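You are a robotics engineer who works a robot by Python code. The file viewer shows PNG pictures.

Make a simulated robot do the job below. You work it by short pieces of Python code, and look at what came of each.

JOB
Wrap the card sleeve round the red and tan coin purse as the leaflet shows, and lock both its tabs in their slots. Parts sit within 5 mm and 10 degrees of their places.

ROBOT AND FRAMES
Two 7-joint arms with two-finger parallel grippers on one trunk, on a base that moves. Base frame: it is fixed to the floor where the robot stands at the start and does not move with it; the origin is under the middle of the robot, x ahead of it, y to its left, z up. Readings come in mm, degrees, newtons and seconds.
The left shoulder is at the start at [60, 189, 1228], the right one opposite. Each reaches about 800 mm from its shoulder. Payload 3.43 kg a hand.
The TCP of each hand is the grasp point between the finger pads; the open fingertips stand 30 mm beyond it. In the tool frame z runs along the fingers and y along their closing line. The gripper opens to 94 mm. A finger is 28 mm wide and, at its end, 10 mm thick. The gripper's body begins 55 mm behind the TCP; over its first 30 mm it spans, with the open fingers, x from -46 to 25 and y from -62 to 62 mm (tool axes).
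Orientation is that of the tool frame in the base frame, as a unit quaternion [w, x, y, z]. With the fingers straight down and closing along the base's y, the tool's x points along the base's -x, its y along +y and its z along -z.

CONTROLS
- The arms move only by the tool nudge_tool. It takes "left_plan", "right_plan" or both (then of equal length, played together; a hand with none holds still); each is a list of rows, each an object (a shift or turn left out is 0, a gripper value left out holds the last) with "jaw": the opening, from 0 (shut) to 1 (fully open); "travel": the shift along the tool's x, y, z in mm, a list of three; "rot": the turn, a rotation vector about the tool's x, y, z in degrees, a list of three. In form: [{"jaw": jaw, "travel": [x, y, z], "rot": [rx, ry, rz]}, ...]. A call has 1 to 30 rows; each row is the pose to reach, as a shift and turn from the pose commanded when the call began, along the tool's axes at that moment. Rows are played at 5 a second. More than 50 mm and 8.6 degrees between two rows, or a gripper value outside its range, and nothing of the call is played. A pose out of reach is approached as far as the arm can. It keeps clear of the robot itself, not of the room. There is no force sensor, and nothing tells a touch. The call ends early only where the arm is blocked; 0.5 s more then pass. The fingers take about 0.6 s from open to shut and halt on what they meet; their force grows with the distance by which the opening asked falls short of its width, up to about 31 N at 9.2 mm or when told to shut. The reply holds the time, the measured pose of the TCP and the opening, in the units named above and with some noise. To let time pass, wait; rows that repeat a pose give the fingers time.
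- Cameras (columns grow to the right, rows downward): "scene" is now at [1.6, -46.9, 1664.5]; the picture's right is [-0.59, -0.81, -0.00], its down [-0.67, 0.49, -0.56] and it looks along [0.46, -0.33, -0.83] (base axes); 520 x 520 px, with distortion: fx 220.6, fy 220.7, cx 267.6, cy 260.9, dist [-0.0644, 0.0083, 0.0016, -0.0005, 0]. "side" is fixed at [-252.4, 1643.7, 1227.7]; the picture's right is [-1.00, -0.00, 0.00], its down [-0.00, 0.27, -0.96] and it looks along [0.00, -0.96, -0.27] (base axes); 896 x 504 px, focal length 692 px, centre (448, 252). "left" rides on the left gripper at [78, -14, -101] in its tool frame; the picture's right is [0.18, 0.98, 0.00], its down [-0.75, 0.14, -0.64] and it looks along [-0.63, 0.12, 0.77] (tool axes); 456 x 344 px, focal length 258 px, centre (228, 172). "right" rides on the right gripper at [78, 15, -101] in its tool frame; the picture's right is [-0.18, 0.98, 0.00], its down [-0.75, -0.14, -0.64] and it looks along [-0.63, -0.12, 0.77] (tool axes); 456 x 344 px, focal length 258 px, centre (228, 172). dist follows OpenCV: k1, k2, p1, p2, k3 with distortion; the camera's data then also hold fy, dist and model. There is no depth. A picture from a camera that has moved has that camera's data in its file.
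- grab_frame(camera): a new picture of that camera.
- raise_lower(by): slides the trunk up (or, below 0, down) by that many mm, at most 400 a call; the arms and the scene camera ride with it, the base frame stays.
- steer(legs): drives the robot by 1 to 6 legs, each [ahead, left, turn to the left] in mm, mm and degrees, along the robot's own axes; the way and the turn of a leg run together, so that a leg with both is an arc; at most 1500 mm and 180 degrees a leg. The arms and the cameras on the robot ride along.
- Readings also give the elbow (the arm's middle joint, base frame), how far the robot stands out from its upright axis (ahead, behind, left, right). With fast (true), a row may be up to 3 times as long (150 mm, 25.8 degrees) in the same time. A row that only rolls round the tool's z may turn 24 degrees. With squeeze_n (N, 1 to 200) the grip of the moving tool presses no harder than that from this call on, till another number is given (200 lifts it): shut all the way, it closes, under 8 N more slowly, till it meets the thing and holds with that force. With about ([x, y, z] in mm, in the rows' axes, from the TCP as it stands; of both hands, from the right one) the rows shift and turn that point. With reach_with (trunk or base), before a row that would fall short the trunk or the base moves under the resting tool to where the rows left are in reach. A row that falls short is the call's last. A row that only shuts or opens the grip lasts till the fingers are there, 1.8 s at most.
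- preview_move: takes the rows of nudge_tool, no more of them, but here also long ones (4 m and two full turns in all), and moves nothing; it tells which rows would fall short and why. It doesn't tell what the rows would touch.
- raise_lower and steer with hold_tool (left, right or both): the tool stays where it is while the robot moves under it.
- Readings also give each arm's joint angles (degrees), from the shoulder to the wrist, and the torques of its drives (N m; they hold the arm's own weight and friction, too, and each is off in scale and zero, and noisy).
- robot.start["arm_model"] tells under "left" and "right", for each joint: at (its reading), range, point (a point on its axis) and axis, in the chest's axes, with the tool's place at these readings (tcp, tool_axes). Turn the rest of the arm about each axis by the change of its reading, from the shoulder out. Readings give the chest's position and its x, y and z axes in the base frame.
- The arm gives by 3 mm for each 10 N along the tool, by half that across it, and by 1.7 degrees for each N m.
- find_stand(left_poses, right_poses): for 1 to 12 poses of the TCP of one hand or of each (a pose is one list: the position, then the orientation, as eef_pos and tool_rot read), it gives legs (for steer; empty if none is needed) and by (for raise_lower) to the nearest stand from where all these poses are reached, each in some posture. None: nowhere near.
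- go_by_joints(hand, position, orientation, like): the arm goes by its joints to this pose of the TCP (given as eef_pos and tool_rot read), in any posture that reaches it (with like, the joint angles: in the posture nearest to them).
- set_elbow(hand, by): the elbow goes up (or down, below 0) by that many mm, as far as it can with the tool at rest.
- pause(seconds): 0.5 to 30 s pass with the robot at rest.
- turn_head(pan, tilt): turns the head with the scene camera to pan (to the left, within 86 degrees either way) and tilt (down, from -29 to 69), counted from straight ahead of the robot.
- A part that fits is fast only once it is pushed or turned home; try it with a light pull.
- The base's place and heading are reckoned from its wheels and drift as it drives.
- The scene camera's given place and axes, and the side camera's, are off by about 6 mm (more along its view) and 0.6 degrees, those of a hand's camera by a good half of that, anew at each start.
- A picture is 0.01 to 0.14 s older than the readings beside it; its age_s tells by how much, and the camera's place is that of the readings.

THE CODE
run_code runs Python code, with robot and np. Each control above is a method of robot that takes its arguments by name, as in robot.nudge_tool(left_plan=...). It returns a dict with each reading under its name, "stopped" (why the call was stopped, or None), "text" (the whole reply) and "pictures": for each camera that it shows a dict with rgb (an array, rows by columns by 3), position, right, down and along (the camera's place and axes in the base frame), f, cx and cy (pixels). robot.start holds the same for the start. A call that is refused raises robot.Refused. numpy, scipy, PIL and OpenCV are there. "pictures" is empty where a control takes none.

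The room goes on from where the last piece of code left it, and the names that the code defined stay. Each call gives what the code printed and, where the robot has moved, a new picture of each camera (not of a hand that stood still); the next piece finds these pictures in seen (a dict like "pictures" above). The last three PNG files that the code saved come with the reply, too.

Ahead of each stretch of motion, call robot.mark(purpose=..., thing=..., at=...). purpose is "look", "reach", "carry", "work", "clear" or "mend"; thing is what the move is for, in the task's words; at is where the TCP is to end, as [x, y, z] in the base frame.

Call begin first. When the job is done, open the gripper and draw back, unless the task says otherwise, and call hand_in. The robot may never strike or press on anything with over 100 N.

Request:
begin()

```text
The code runs in /workdir/runs/start0.
clock: 0.0
left_eef_pos: [349.9, -29.3, 1063.1]
left_tool_rot: [0.0, 0.001, 1.0, 0.0]
left_grip_width: 93.6
left_joint angles: [-36.9, 20.5, 18.9, 107.5, 0.1, 33.0, 36.8]
left_joint torques: [1.07, -10.24, -6.87, -2.75, 0.38, -0.04, 0.09]
left_elbow: [205.0, 77.6, 1477.1]
right_eef_pos: [173.3, -529.2, 1012.5]
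right_tool_rot: [-0.001, 0.0, 1.0, 0.0]
right_grip_width: 93.8
right_joint angles: [71.6, 19.9, 34.3, 98.9, 0.0, 26.9, -71.6]
right_joint torques: [-0.54, -11.44, -7.75, -2.22, 0.06, 0.12, 0.0]
right_elbow: [121.4, -381.3, 1442.5]
trunk travel left (down, up): [-800.0, 190.0]
robot x, y, heading: [1.7, 1.6, 0.1]
stands out: [404.0, 230.0, 279.0, 591.0]
chest position: [-0.2, -2.6, 1227.6]
chest axes: [[1.0, 0.0, -0.0007], [0.0, 1.0, 0.0017], [0.0007, -0.0017, 1.0]]
head pan, tilt: [-36.1, 55.6]
at 0 s; pictures: scene, right, left, side
```

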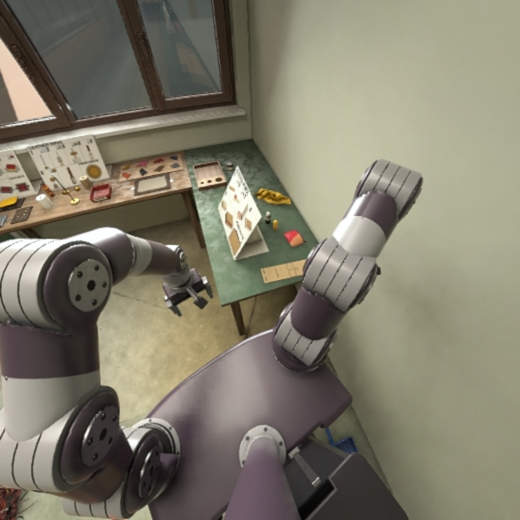

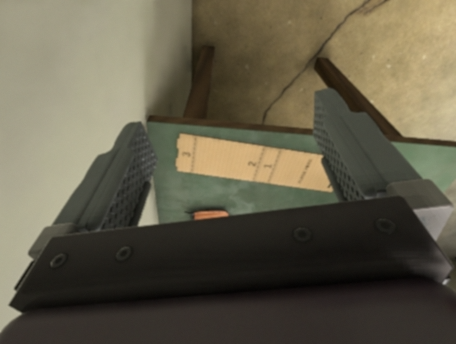

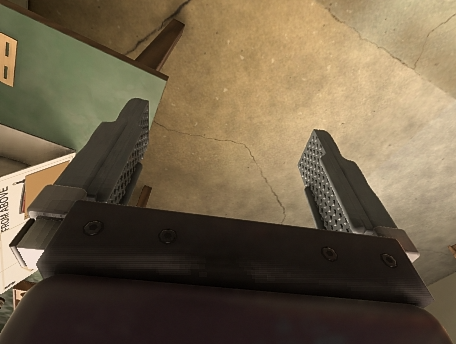

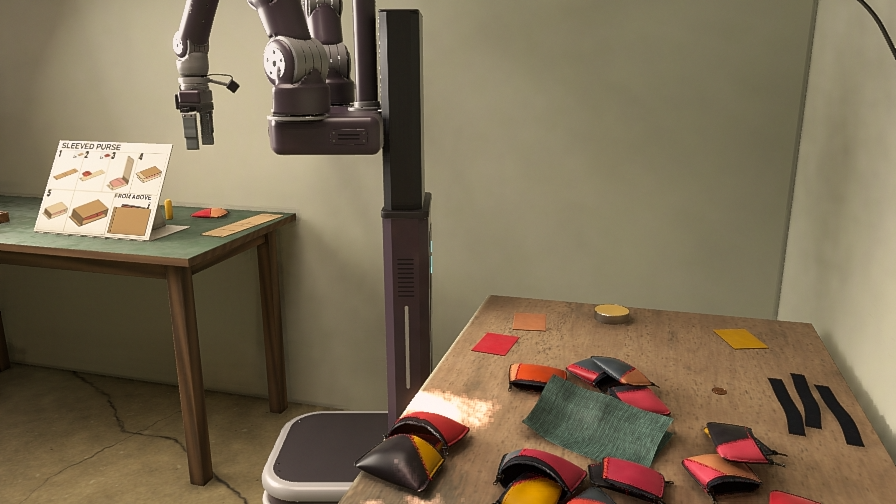

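```python
from PIL import Image
import numpy as np, cv2
S=robot.start
print(S.keys())
for k,p in S['pictures'].items():
    print(k,{a:(b if a!='rgb' else b.shape) for a,b in p.items()})
def crop(p,box,scale,name):
    im=Image.fromarray(p['rgb'] if isinstance(p,dict) else p).crop(box)
    im=im.resize((int(im.width*scale),int(im.height*scale)),Image.LANCZOS); im.save(name)
crop(S['pictures']['side'],(20,125,300,255),4.5,'a.png')
crop(S['pictures']['scene'],(180,130,340,310),6,'b.png')
crop(S['pictures']['right'],(130,90,370,250),5,'c.png')
print(S['arm_model'])
```

```text
dict_keys(['stopped', 'text', 'clock', 'left_eef_pos', 'left_tool_rot', 'left_grip_width', 'left_joint angles', 'left_joint torques', 'left_elbow', 'right_eef_pos', 'right_tool_rot', 'right_grip_width', 'right_joint angles', 'right_joint torques', 'right_elbow', 'trunk travel left (down, up)', 'robot x, y, heading', 'stands out', 'chest position', 'chest axes', 'head pan, tilt', 'pictures', 'arm_model'])
scene {'position': array([ 1.6000e+00, -4.6900e+01,  1.6645e+03]), 'right': array([-0.589 , -0.8082, -0.0009]), 'down': array([-0.667 ,  0.4867, -0.5641]), 'along': array([ 0.4564, -0.3316, -0.8257]), 'f': 220.6, 'cx': 267.6, 'cy': 260.9, 'fy': 220.7, 'dist': array([-0.0644,  0.0083,  0.0016, -0.0005,  0.    ]), 'model': 'radial', 'age_s': 0.089, 'rgb': (520, 520, 3)}
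right {'position': array([  95.2, -514.9, 1110.5]), 'right': array([0.1831, 0.9831, 0.0022]), 'down': array([ 0.7535, -0.1417,  0.642 ]), 'along': array([ 0.6315, -0.1159, -0.7667]), 'f': 257.6, 'cx': 228.0, 'cy': 172.0, 'age_s': 0.088, 'rgb': (344, 456, 3)}
left {'position': array([ 271.3,  -43.7, 1165.1]), 'right': array([-0.1841,  0.9829, -0.0011]), 'down': array([0.7529, 0.1417, 0.6427]), 'along': array([ 0.6319,  0.1174, -0.7661]), 'f': 257.6, 'cx': 228.0, 'cy': 172.0, 'age_s': 0.096, 'rgb': (344, 456, 3)}
side {'position': array([-252.4, 1643.7, 1227.7]), 'right': array([-1.e+00, -3.e-04,  0.e+00]), 'down': array([-1.000e-04,  2.679e-01, -9.635e-01]), 'along': array([ 3.000e-04, -9.635e-01, -2.679e-01]), 'f': 692.4, 'cx': 448.0, 'cy': 252.0, 'age_s': 0.096, 'rgb': (504, 896, 3)}
{'left': {'at': [-36.85, 20.5, 18.92, 107.46, 0.11, 32.97, 36.76], 'range': [[-129.0, 129.0], [-18.0, 155.0], [-26.0, 95.0], [2.0, 147.0], [-164.0, 164.0], [-115.0, 55.0], [-172.0, 172.0]], 'point': [[59.2, 190.7, -99.9], [59.2, 190.9, 0.1], [103.5, 157.8, 148.9], [205.6, 81.4, 249.7], [266.7, 35.5, 196.3], [347.2, -25.0, 42.4], [347.4, -25.3, -27.6]], 'axis': [[-0.0007, 0.0017, 1.0], [0.5998, 0.8002, -0.0009], [0.5998, 0.8002, -0.0009], [0.5998, 0.8002, -0.0009], [-0.4378, 0.3291, 0.8367], [0.5985, 0.8011, -0.0019], [-0.0022, 0.004, 1.0]], 'slides': [False, False, False, False, False, False, False], 'tcp': [347.7, -25.8, -162.6], 'tool_axes': [[-1.0, 0.0001, -0.0022], [0.0002, 1.0, -0.004], [0.0022, -0.004, -1.0]]}, 'right': {'at': [71.58, 19.89, 34.26, 98.88, -0.03, 26.94, -71.56], 'range': [[-129.0, 129.0], [-18.0, 155.0], [-26.0, 95.0], [2.0, 147.0], [-164.0, 164.0], [-115.0, 55.0], [-172.0, 172.0]], 'point': [[59.2, -187.0, -99.2], [59.2, -186.8, 0.8], [76.1, -237.8, 150.1], [123.2, -379.0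, 215.3], [145.4, -445.7, 154.0], [171.8, -525.1, -9.8], [171.9, -525.3, -79.8]], 'axis': [[0.0007, -0.0017, -1.0], [0.9488, 0.316, 0.0001], [0.9488, 0.316, 0.0001], [0.9488, 0.316, 0.0001], [0.1439, -0.4318, -0.8904], [0.9486, 0.3164, -0.0001], [0.0007, -0.0023, -1.0]], 'slides': [False, False, False, False, False, False, False], 'tcp': [172.0, -525.6, -214.8], 'tool_axes': [[-1.0, 0.0, -0.0007], [0.0, 1.0, -0.0023], [0.0007, -0.0023, -1.0]]}}
at 0 s; pictures: a.png, b.png, c.png
```

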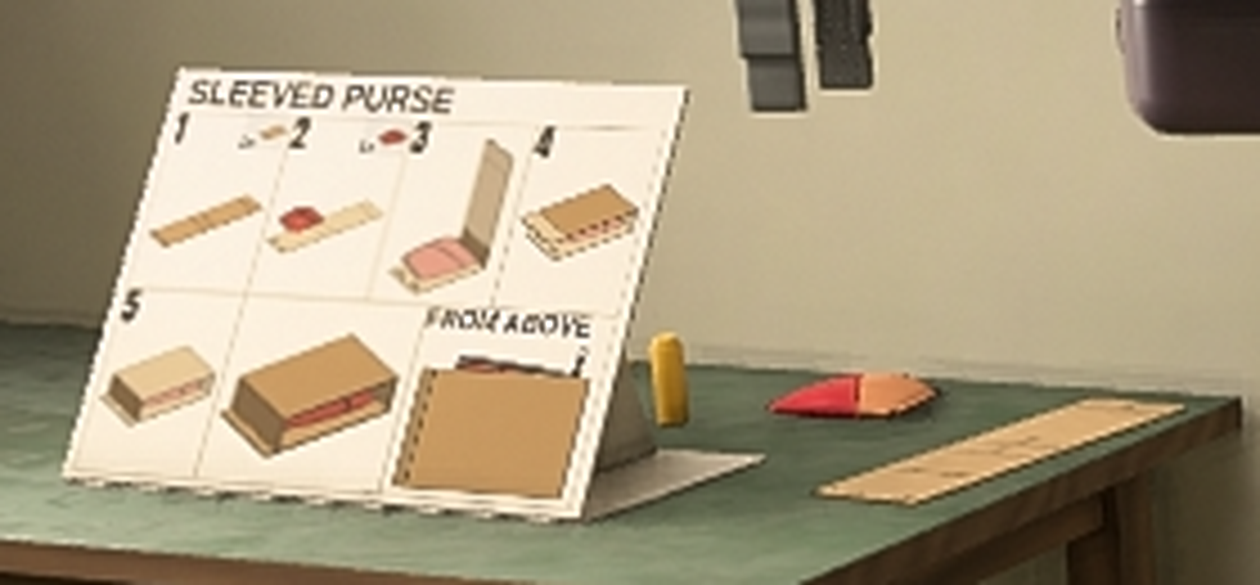

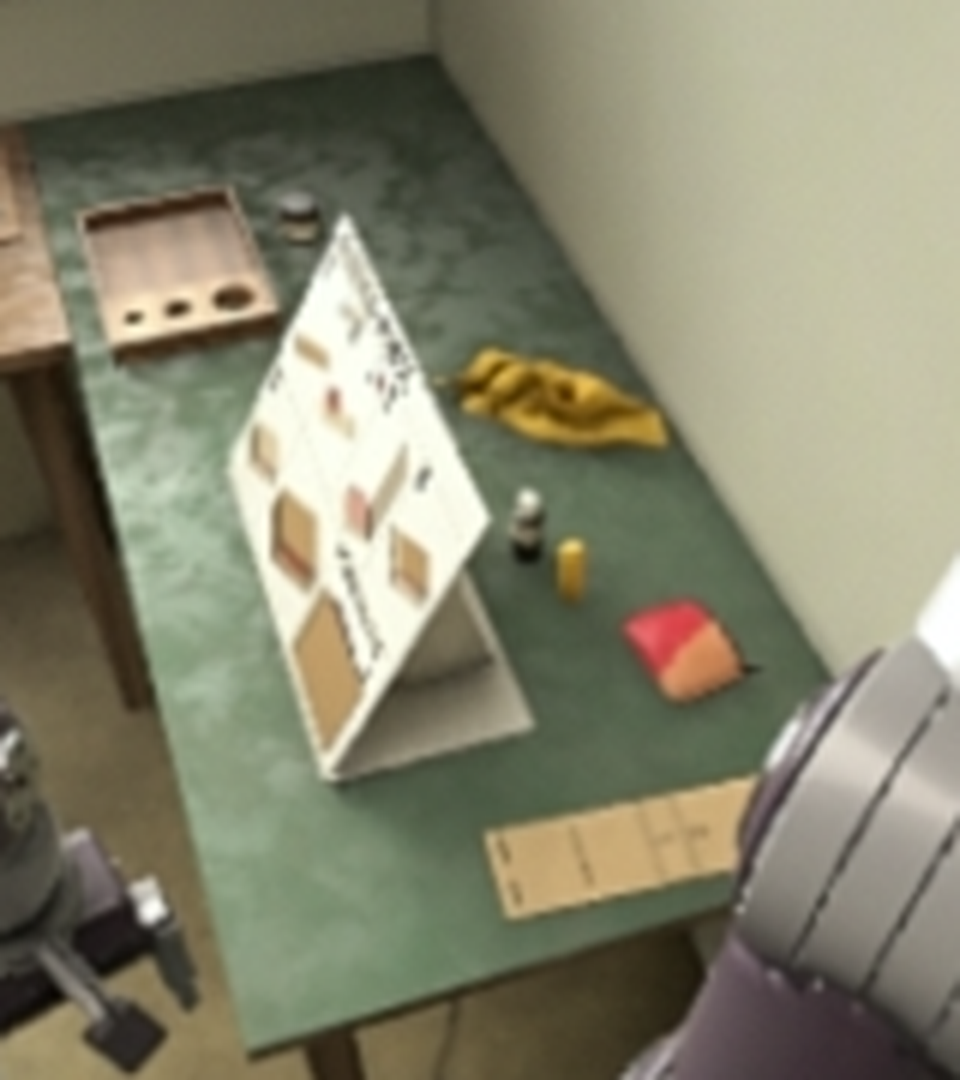

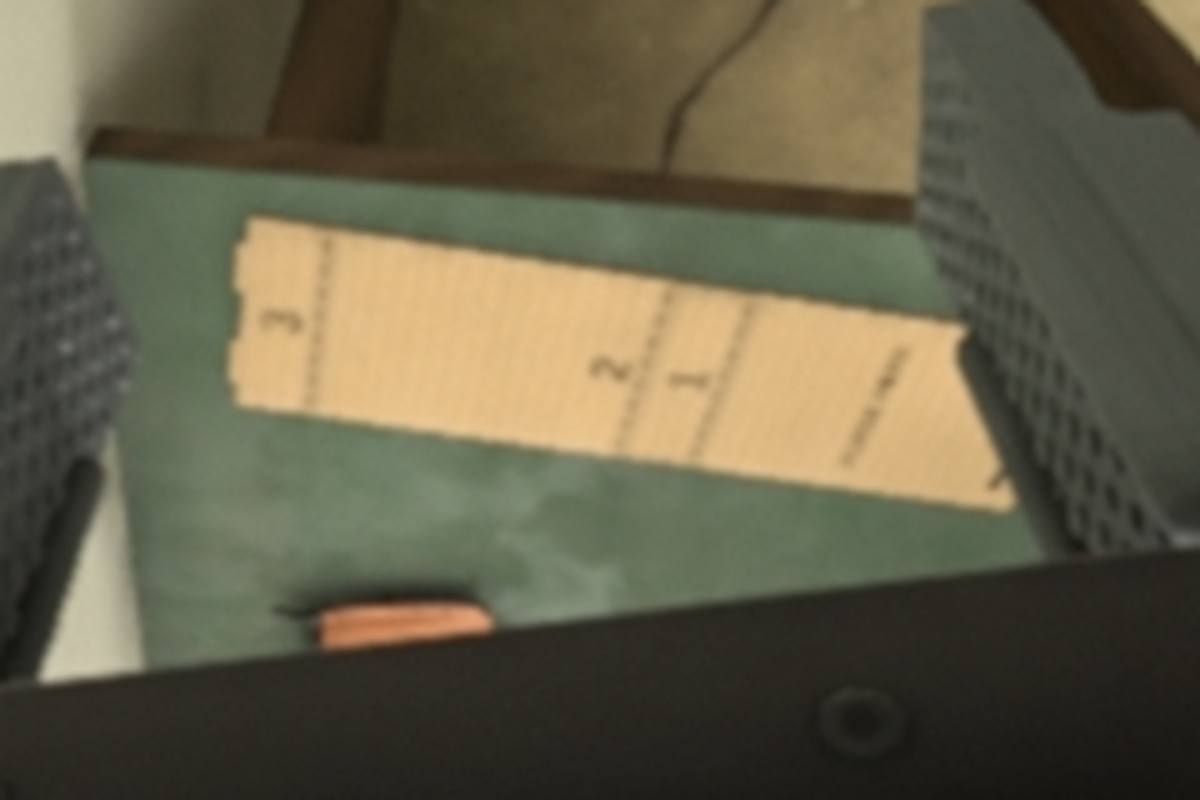

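```python
def grab(cam):
    r=robot.grab_frame(camera=cam)
    return r['pictures'][cam]
def avg(cam,n=8):
    ps=[grab(cam) for _ in range(n)]
    p=dict(ps[-1]); p['rgb']=np.clip(np.mean([q['rgb'].astype(float) for q in ps],0),0,255).astype(np.uint8)
    for k in ['position','right','down','along']:
        p[k]=np.mean([q[k] for q in ps],0)
    return p
def ray(p,uv):
    u,v=uv
    if 'dist' in p:
        K=np.array([[p['f'],0,p['cx']],[0,p['fy'],p['cy']],[0,0,1]])
        x,y=cv2.undistortPoints(np.array([[[u,v]]],float),K,np.array(p['dist']))[0,0]
    else:
        x=(u-p['cx'])/p['f']; y=(v-p['cy'])/p['f']
    d=np.array(p['along'])+x*np.array(p['right'])+y*np.array(p['down'])
    return np.array(p['position']),d/np.linalg.norm(d)
def onz(p,uv,z):
    o,d=ray(p,uv); return o+d*(z-o[2])/d[2]
def proj(p,P):
    P=np.array(P,float); q=P-np.array(p['position'])
    x=q@p['right']/(q@p['along']); y=q@p['down']/(q@p['along'])
    if 'dist' in p:
        k1,k2,p1,p2,k3=p['dist']; r2=x*x+y*y; s=1+k1*r2+k2*r2*r2+k3*r2**3
        x,y=x*s+2*p1*x*y+p2*(r2+2*x*x), y*s+p1*(r2+2*y*y)+2*p2*x*y
        return np.array([p['cx']+p['f']*x,p['cy']+p['fy']*y]).T
    return np.array([p['cx']+p['f']*x,p['cy']+p['f']*y]).T
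def tri(obs):
    A=np.zeros((3,3));b=np.zeros(3)
    for p,uv in obs:
        o,d=ray(p,uv); M=np.eye(3)-np.outer(d,d); A+=M;b+=M@o
    X=np.linalg.solve(A,b)
    return X,[np.round(proj(p,X)-np.array(uv),1) for p,uv in obs]
np.set_printoptions(precision=1,suppress=True)
side0=avg('side',10); scene0=avg('scene',8); right0=avg('right',8); left0=avg('left',4)
crop(side0,(30,135,180,245),9,'a.png')
crop(left0,(0,0,180,344),4,'b.png')
crop(side0,(170,190,310,250),10,'c.png')
```

```text
at 0 s; pictures: a.png, b.png, c.png
```

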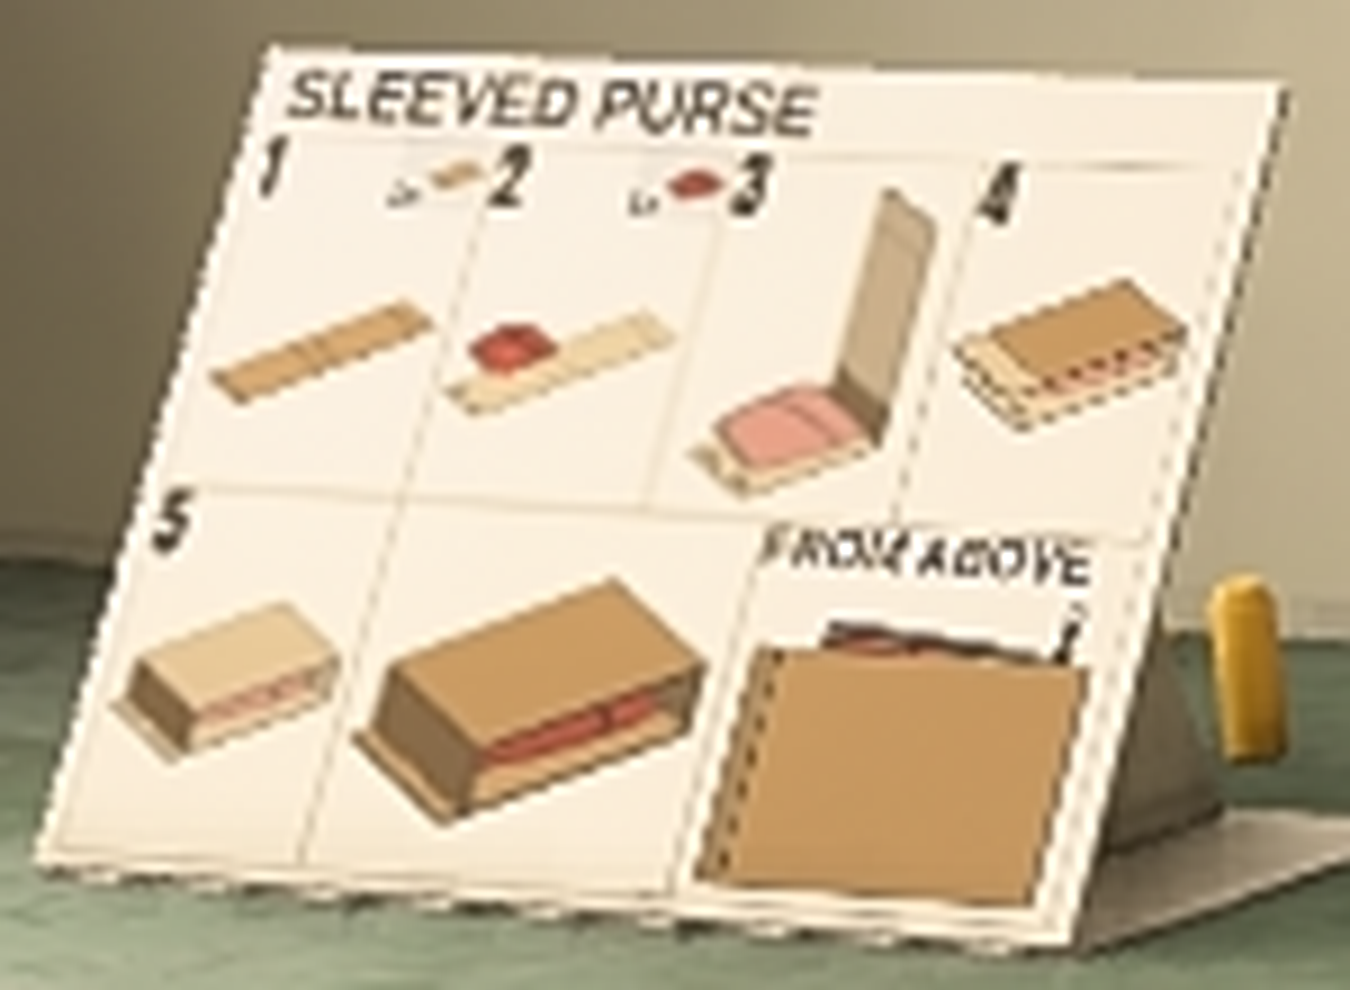

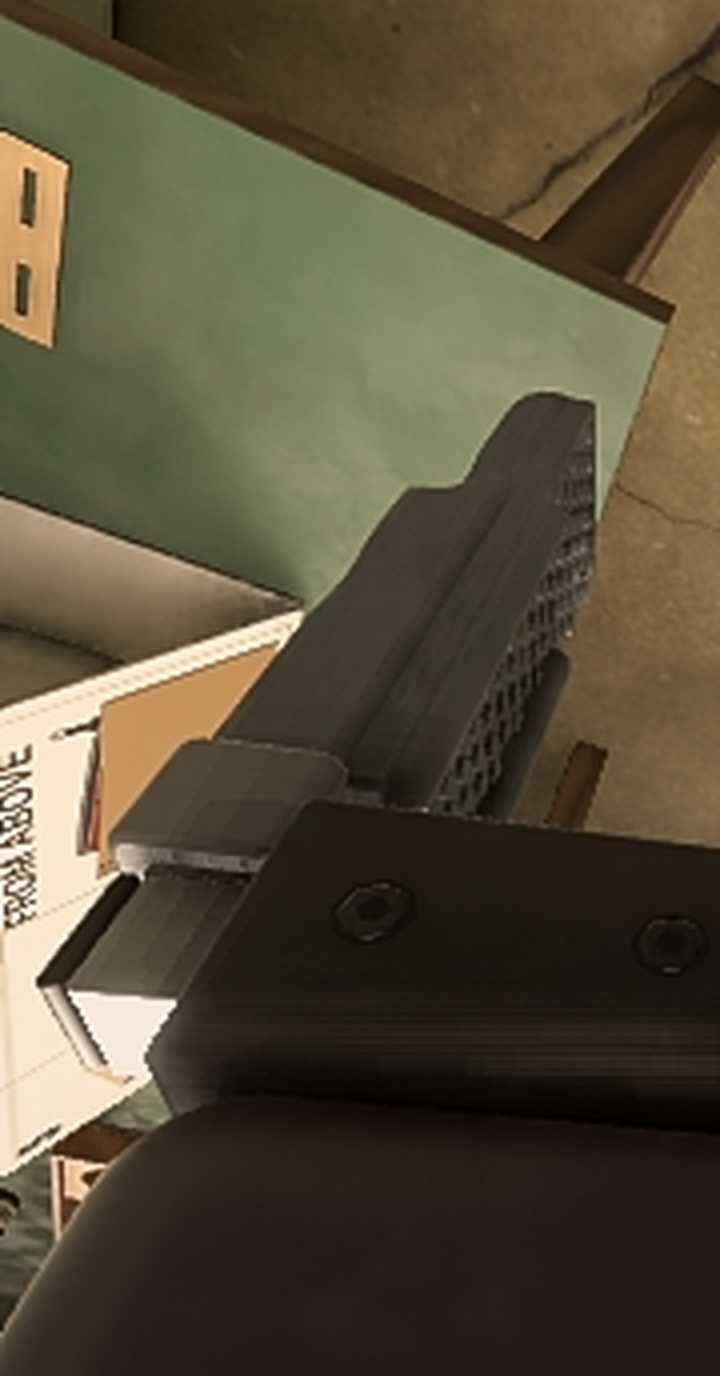

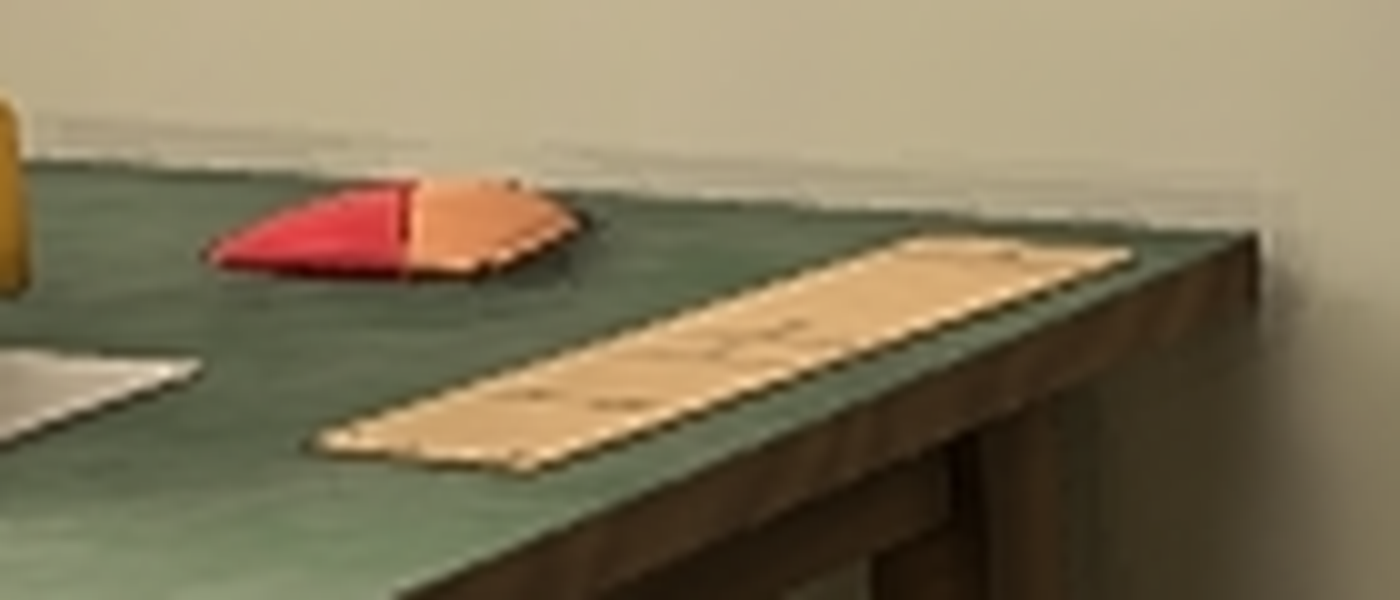

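```python
print('A',tri([(side0,(201.2,234.2)),(scene0,(261,268.8)),(left0,(13,87))]))
print('B',tri([(side0,(222.6,237)),(scene0,(264.5,283)),(left0,(17.5,40.5))]))
print('C',tri([(side0,(283.5,215.4)),(right0,(179.6,133))]))
print('D',tri([(side0,(261,213.7)),(right0,(177.2,170.8))]))
print('table corner near-left',tri([(side0,(187,258.5)),(scene0,(180+248/6,130+1050/6)),(left0,(668/4,322/4))]))
print('table corner near-right',tri([(side0,(295.5,213.4)),(right0,(130+88/5,90+158/5))]))
crop(scene0,(250,215,320,295),14,'a.png')
crop(right0,(130,100,370,240),6,'b.png')
crop(left0,(0,20,60,100),12,'c.png')
```

```text
A (array([ 499.7, -372.7,  727.3]), [array([-3.7, -1.6]), array([ 0.8, -0.4]), array([ 1.8, -6.1])])
B (array([ 423.6, -341.6,  725.3]), [array([-3. , -1.2]), array([ 1.1, -0.4]), array([ 3.3, -4.5])])
C (array([ 307.2, -640. ,  722.7]), [array([-1.2, -0.5]), array([-0.8, -2.4])])
D (array([ 389.9, -670.5,  721.8]), [array([-0.8, -0.5]), array([-0.4, -1.6])])
table corner near-left (array([ 446.4, -114.8,  723.6]), [array([-3.3, -1. ]), array([ 1.1, -0. ]), array([ 1.6, -3.2])])
table corner near-right (array([ 277.5, -687.9,  718.9]), [array([-1.3, -0.5]), array([-1. , -2.6])])
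at 0 s; pictures: a.png, b.png, c.png
```

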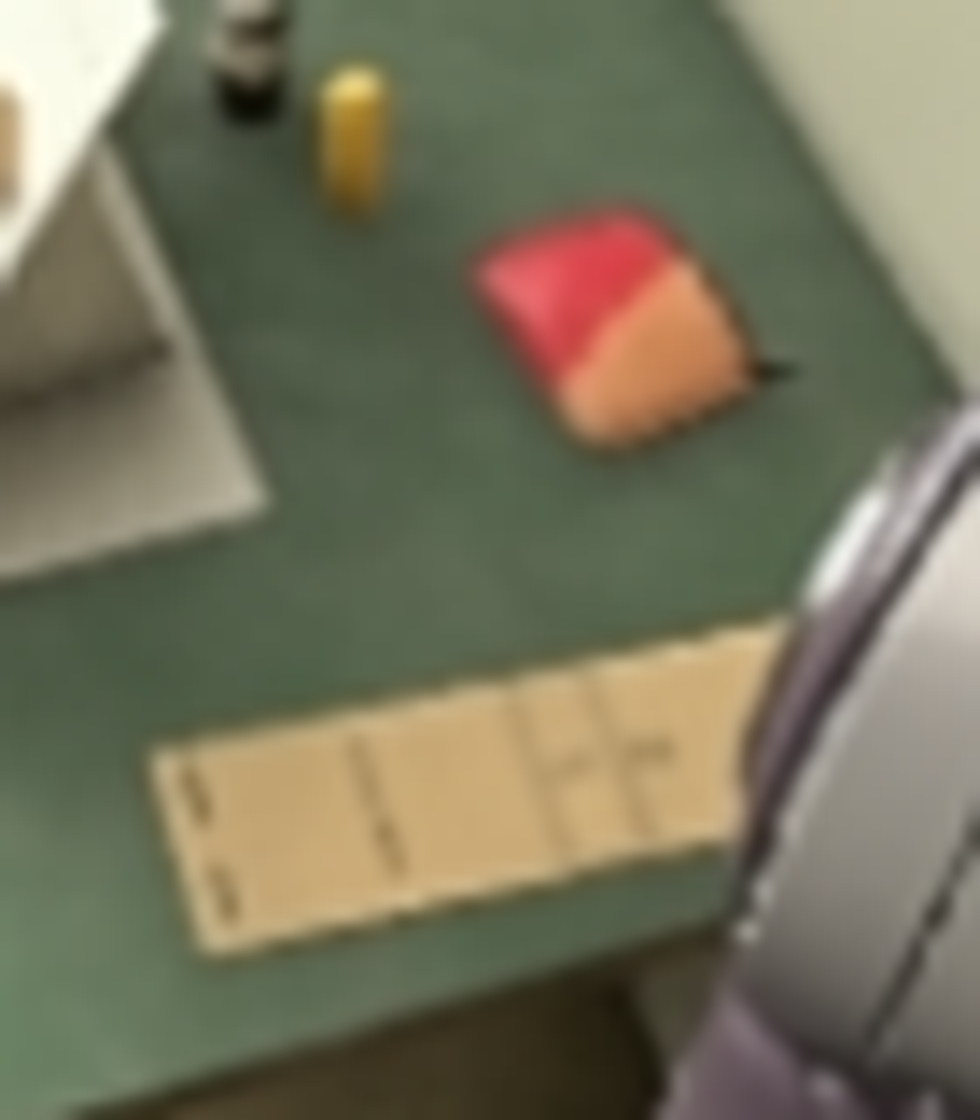

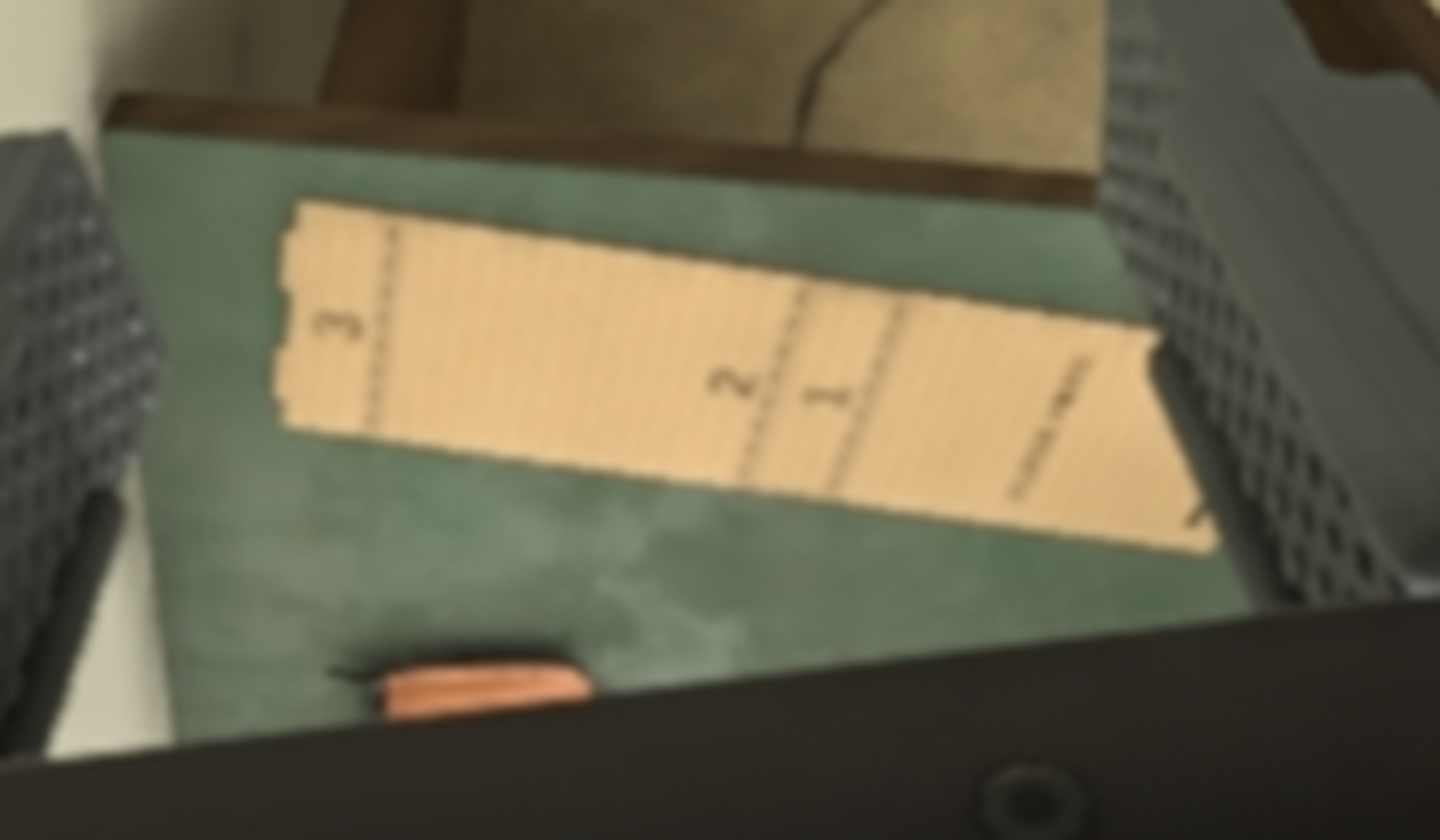

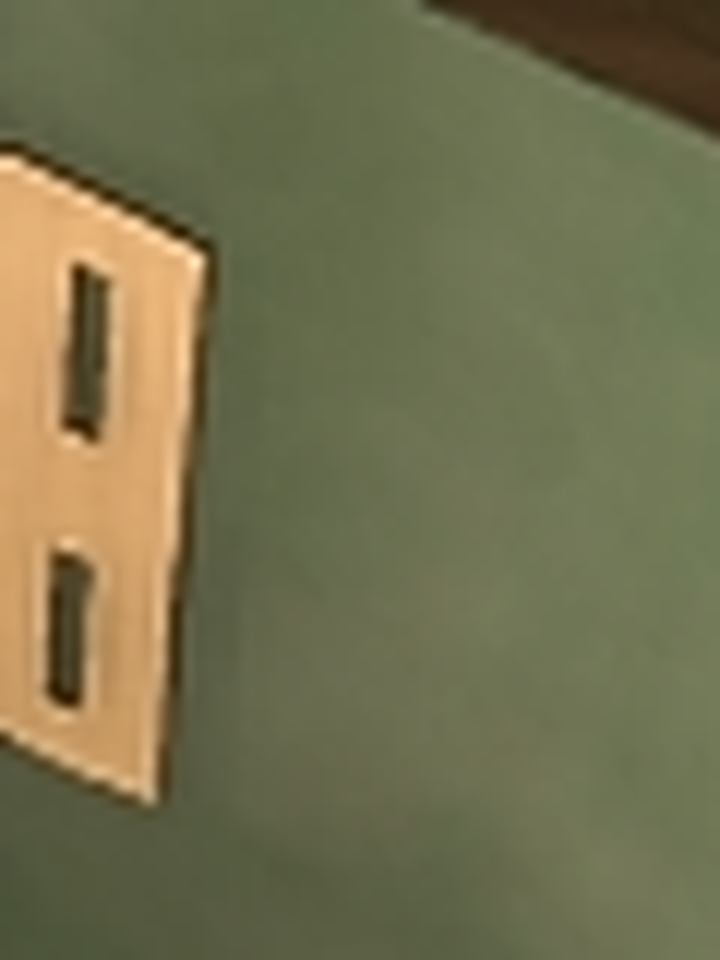

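```python
from PIL import ImageDraw
def topview(p,z,xr,yr,s,name=None,grid=20,O=None,ex=None,ey=None):
    # image: up = +ex, left = +ey
    O=np.zeros(3) if O is None else np.array(O,float)
    ex=np.array([1,0,0.]) if ex is None else np.array(ex,float); ey=np.array([0,1.,0]) if ey is None else np.array(ey,float)
    H=int((xr[1]-xr[0])*s); W=int((yr[1]-yr[0])*s)
    X=xr[1]-(np.arange(H)+.5)/s; Y=yr[1]-(np.arange(W)+.5)/s
    XX,YY=np.meshgrid(X,Y,indexing='ij')
    P=O[None]+XX.reshape(-1,1)*ex[None]+YY.reshape(-1,1)*ey[None]
    if z is not None: P[:,2]=z
    uv=proj(p,P)-0.5
    out=cv2.remap(p['rgb'],uv[:,0].reshape(H,W).astype(np.float32),uv[:,1].reshape(H,W).astype(np.float32),cv2.INTER_CUBIC)
    im=Image.fromarray(out); d=ImageDraw.Draw(im,'RGBA')
    if grid:
        for x in np.arange(np.ceil(xr[0]/grid)*grid,xr[1]+.1,grid):
            r=(xr[1]-x)*s; d.line([(0,r),(W,r)],fill=(0,255,255,70)); d.text((2,r),'%d'%x,fill=(255,255,0,255))
        for y in np.arange(np.ceil(yr[0]/grid)*grid,yr[1]+.1,grid):
            c=(yr[1]-y)*s; d.line([(c,0),(c,H)],fill=(0,255,255,70)); d.text((c+1,2),'%d'%y,fill=(255,255,0,255))
    if name: im.save(name)
    return im
topview(scene0,725,(250,750),(-780,-100),2,'a.png',50)
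topview(right0,725,(250,600),(-780,-300),3,'b.png',20)
topview(left0,725,(350,650),(-450,-100),3,'c.png',20)
```

```text
at 0 s; pictures: a.png, b.png, c.png
```

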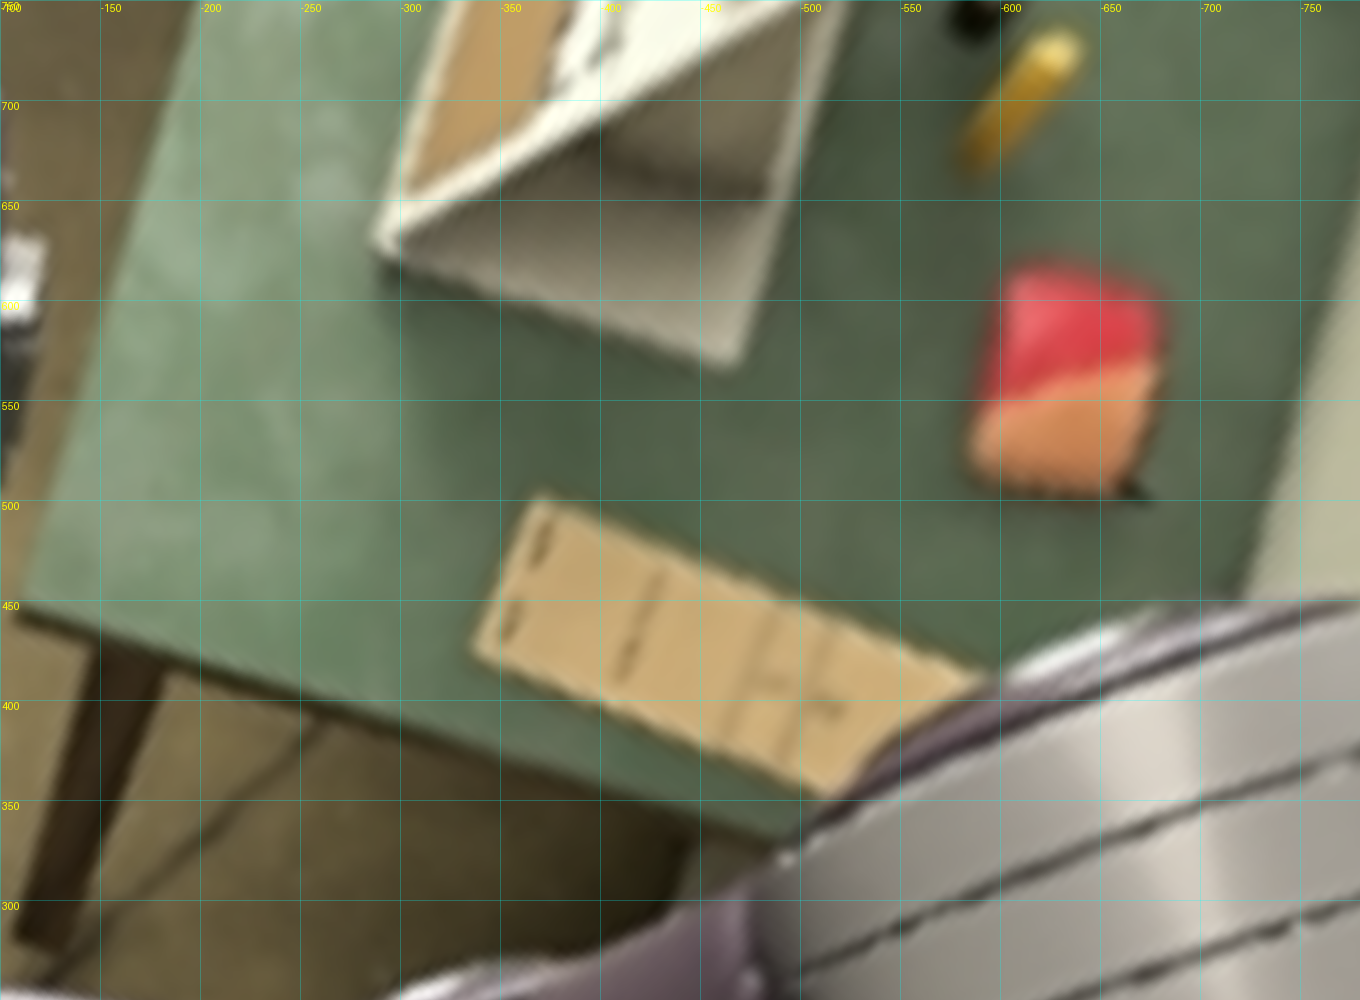

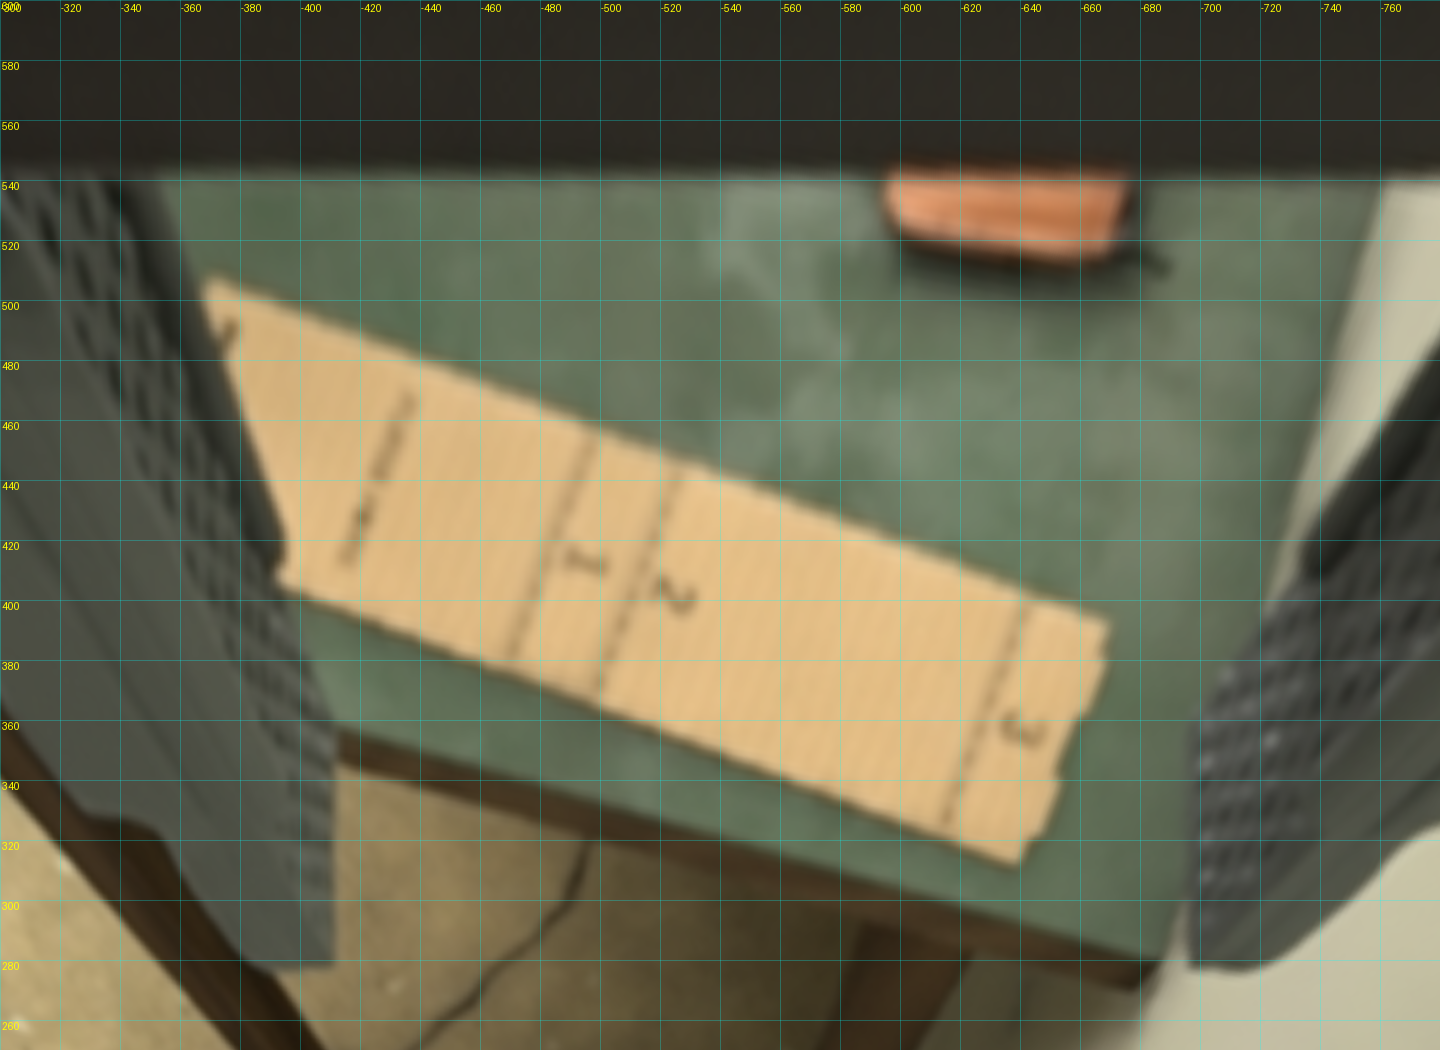

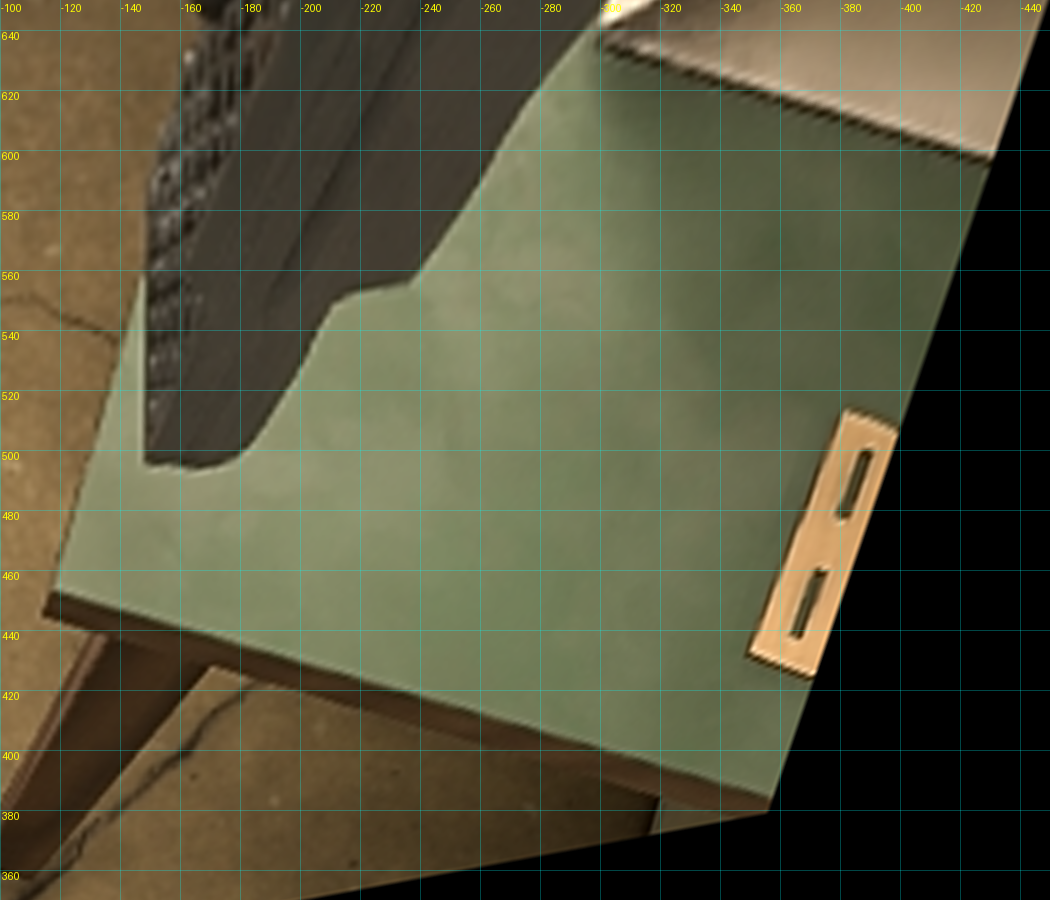

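```python
from scipy.spatial.transform import Rotation as Rot, Slerp
from scipy.optimize import least_squares
AM=S['arm_model']
def q2R(q): return Rot.from_quat([q[1],q[2],q[3],q[0]]).as_matrix()
def R2q(R):
    q=Rot.from_matrix(R).as_quat(); return [float(q[3]),float(q[0]),float(q[1]),float(q[2])]
def rotv(ax,deg): 
    ax=np.array(ax,float); return Rot.from_rotvec(ax/np.linalg.norm(ax)*np.radians(deg)).as_matrix()
def fk(hand,q):
    m=AM[hand]; R=np.eye(3); t=np.zeros(3); pts=[]
    for i in range(7):
        p=np.array(m['point'][i]); pts.append(R@p+t)
        Ri=rotv(m['axis'][i],q[i]-m['at'][i])
        t=t+R@(p-Ri@p); R=R@Ri
    return R@np.array(m['tcp'])+t, R@np.array(m['tool_axes']).T, np.array(pts)
def ik(hand,P,R,stand,q0):
    # stand: x,y,heading,chest z
    Rc=rotv([0,0,1],stand[2]); c=np.array([stand[0],stand[1],stand[3]])
    Pc=Rc.T@(np.array(P)-c); Rcc=Rc.T@R
    rg=np.array(AM[hand]['range']); q0=np.clip(q0,rg[:,0]+1,rg[:,1]-1)
    def f(q):
        p,r,_=fk(hand,q)
        return np.r_[p-Pc,np.degrees(Rot.from_matrix(r@Rcc.T).as_rotvec())*3,0.01*(q-q0)]
    s=least_squares(f,q0,bounds=(rg[:,0],rg[:,1]))
    pts=fk(hand,s.x)[2]@Rc.T+c
    return s.x,np.linalg.norm(s.fun[:6]),pts
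def hd(a): return np.array([np.cos(np.radians(a)),np.sin(np.radians(a)),0])
UP=np.array([0,0,1.])
def frame(z,x):
    z=np.array(z,float); z/=np.linalg.norm(z); x=np.array(x,float); x=x-z*(x@z); x/=np.linalg.norm(x)
    return np.array([x,np.cross(z,x),z]).T
U=hd(-16); V=hd(74)
def tilted(xdir,tilt): # hand leaning towards xdir (camera side) by tilt
    xdir=np.array(xdir,float); t=np.radians(tilt)
    return frame(-UP*np.cos(t)-xdir*np.sin(t),xdir)
# wall position from the pictures
for uv in [(147,118),(152,170),(158,222)]:
    P=onz(right0,uv,724); print('table right edge u,v',P@U,P@V)
print('leaflet corners',tri([(side0,(173,144)),(scene0,(180+488/6,130+518/6))]),tri([(side0,(60,140)),(scene0,(180+345/6,130+213/6))]),tri([(side0,(149,240.5)),(scene0,(180+328/6,130+778/6))]),tri([(side0,(33.7,231)),(scene0,(180+228/6,130+470/6))]),sep='\n')
Wd=hd(-24); Sd=hd(66)
C1=np.array([375,-467,725.])-27*U   # near end of crease 1 after the shift
def evalstand(u,v,h,zs):
    xy=u*U+v*V
    out=[]
    st=lambda z:(xy[0],xy[1],h,z)
    qr=np.array([0,40,40,60,0,20,0.]); ql=qr.copy()
    for name,hand,P,R,z in [
      ('pick','right',[560,-632,755],tilted(-hd(-10),20),zs[0]),
      ('place','right',[438,-428,757],tilted(-hd(69.5),20),zs[0]),
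      ('pinch0','right',C1-118*Sd-15*Wd,frame(Wd,Sd),zs[1]),
      ('pinch90','right',C1+118*UP-15*Wd,frame(Wd,-UP),zs[1]),
      ('pinch180','right',C1+88*Sd+30*UP-15*Wd,frame(Wd,-Sd),zs[1]),
      ('hold','left',C1+145*Sd+43*Wd+25*UP,tilted(Sd,25),zs[1]),
      ('push3','left',C1+130*Sd+43*Wd+140*UP,tilted(Sd,0),zs[1])]:
        q,e,pts=ik(hand,P,R,st(z),qr if hand=='right' else ql)
        if hand=='right': qr=q
        else: ql=q
        print(name,np.round(q),'err %.1f'%e,'min v %.0f'%(pts@V).min(),'wrist ahead of shoulder %.0f'%((pts[5]-pts[1])@hd(h)))
for a in [(60,-200,-16,(1050,1050)),(60,-200,-16,(1150,1150)),(20,-180,-24,(1050,1050))]:
    print(a); evalstand(*a)
```

```text
table right edge u,v 451.4712848211976 -582.4174027099762
table right edge u,v 564.261047773851 -584.6125886391453
table right edge u,v 722.3376087581576 -585.3709253318965
leaflet corners
(array([ 574.1, -434.3,  987.3]), [array([-1.7, -0.9]), array([0.8, 0.9])])
(array([ 974.9, -556.2,  984.5]), [array([-0.7, -0.5]), array([0.3, 0.4])])
(array([ 618.2, -291.1,  727.2]), [array([-2.4, -1. ]), array([0.9, 1. ])])
(array([1015.6, -408. ,  726.1]), [array([-1.3, -0.8]), array([0.4, 0.5])])
(60, -200, -16, (1050, 1050))
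pick [  8.  62.  27.  41.   9.  31. -21.] err 0.0 min v -461 wrist ahead of shoulder 524
place [  -4.   28.   64.   53.   34.   37. -110.] err 0.0 min v -387 wrist ahead of shoulder 414
pinch0 [ 24.   9.  95.  78. 158.  55. -89.] err 117.6 min v -472 wrist ahead of shoulder 180
pinch90 [   4.  -18.   95.   95.  164.   55. -172.] err 106.8 min v -400 wrist ahead of shoulder 185
pinch180 [-49.  43.  95.  45.  57. -91. -88.] err 0.0 min v -387 wrist ahead of shoulder 138
hold [ -15.   33.   66.   43.   39.   42. -113.] err 0.0 min v -151 wrist ahead of shoulder 418
push3 [-28.  20.  59.  46.  -0.  55. -70.] err 0.0 min v -223 wrist ahead of shoulder 404
(60, -200, -16, (1150, 1150))
pick [  8.  83.  19.  31.  10.  28. -22.] err 0.0 min v -461 wrist ahead of shoulder 524
place [  -4.   46.   69.   33.   37.   34. -113.] err 0.0 min v -387 wrist ahead of shoulder 414
pinch0 [ 29.  50.  95.  35. 150.  55. -87.] err 122.0 min v -491 wrist ahead of shoulder 189
pinch90 [   4.    3.   95.   81.  164.   55. -172.] err 126.9 min v -400 wrist ahead of shoulder 197
pinch180 [-49.  77.  83.  20.  57. -90. -90.] err 0.0 min v -387 wrist ahead of shoulder 138
hold [ -15.   53.   66.   26.   41.   39. -116.] err 0.0 min v -151 wrist ahead of shoulder 418
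push3 [-28.  31.  68.  34.  -0.  48. -70.] err 0.0 min v -223 wrist ahead of shoulder 404
(20, -180, -24, (1050, 1050))
pick [  0. 100. -12.  20.   6.  51. -17.] err 8.0 min v -458 wrist ahead of shoulder 585
place [ -10.   53.   25.   64.   32.   40. -109.] err 0.0 min v -373 wrist ahead of shoulder 474
pinch0 [ 12.  21.  95.  58. 164.  55. -87.] err 95.0 min v -462 wrist ahead of shoulder 242
pinch90 [  -3.  -13.   95.   85.  164.   55. -172.] err 88.3 min v -393 wrist ahead of shoulder 223
pinch180 [-44.  45.  95.  34.  44. -86. -94.] err 0.0 min v -373 wrist ahead of shoulder 182
hold [  -8.   37.   61.   41.   38.   43. -111.] err 0.0 min v -151 wrist ahead of shoulder 445
push3 [-20.  26.  50.  49.  -0.  55. -70.] err 0.0 min v -223 wrist ahead of shoulder 445
at 0 s; pictures: none, as the robot has not moved
```

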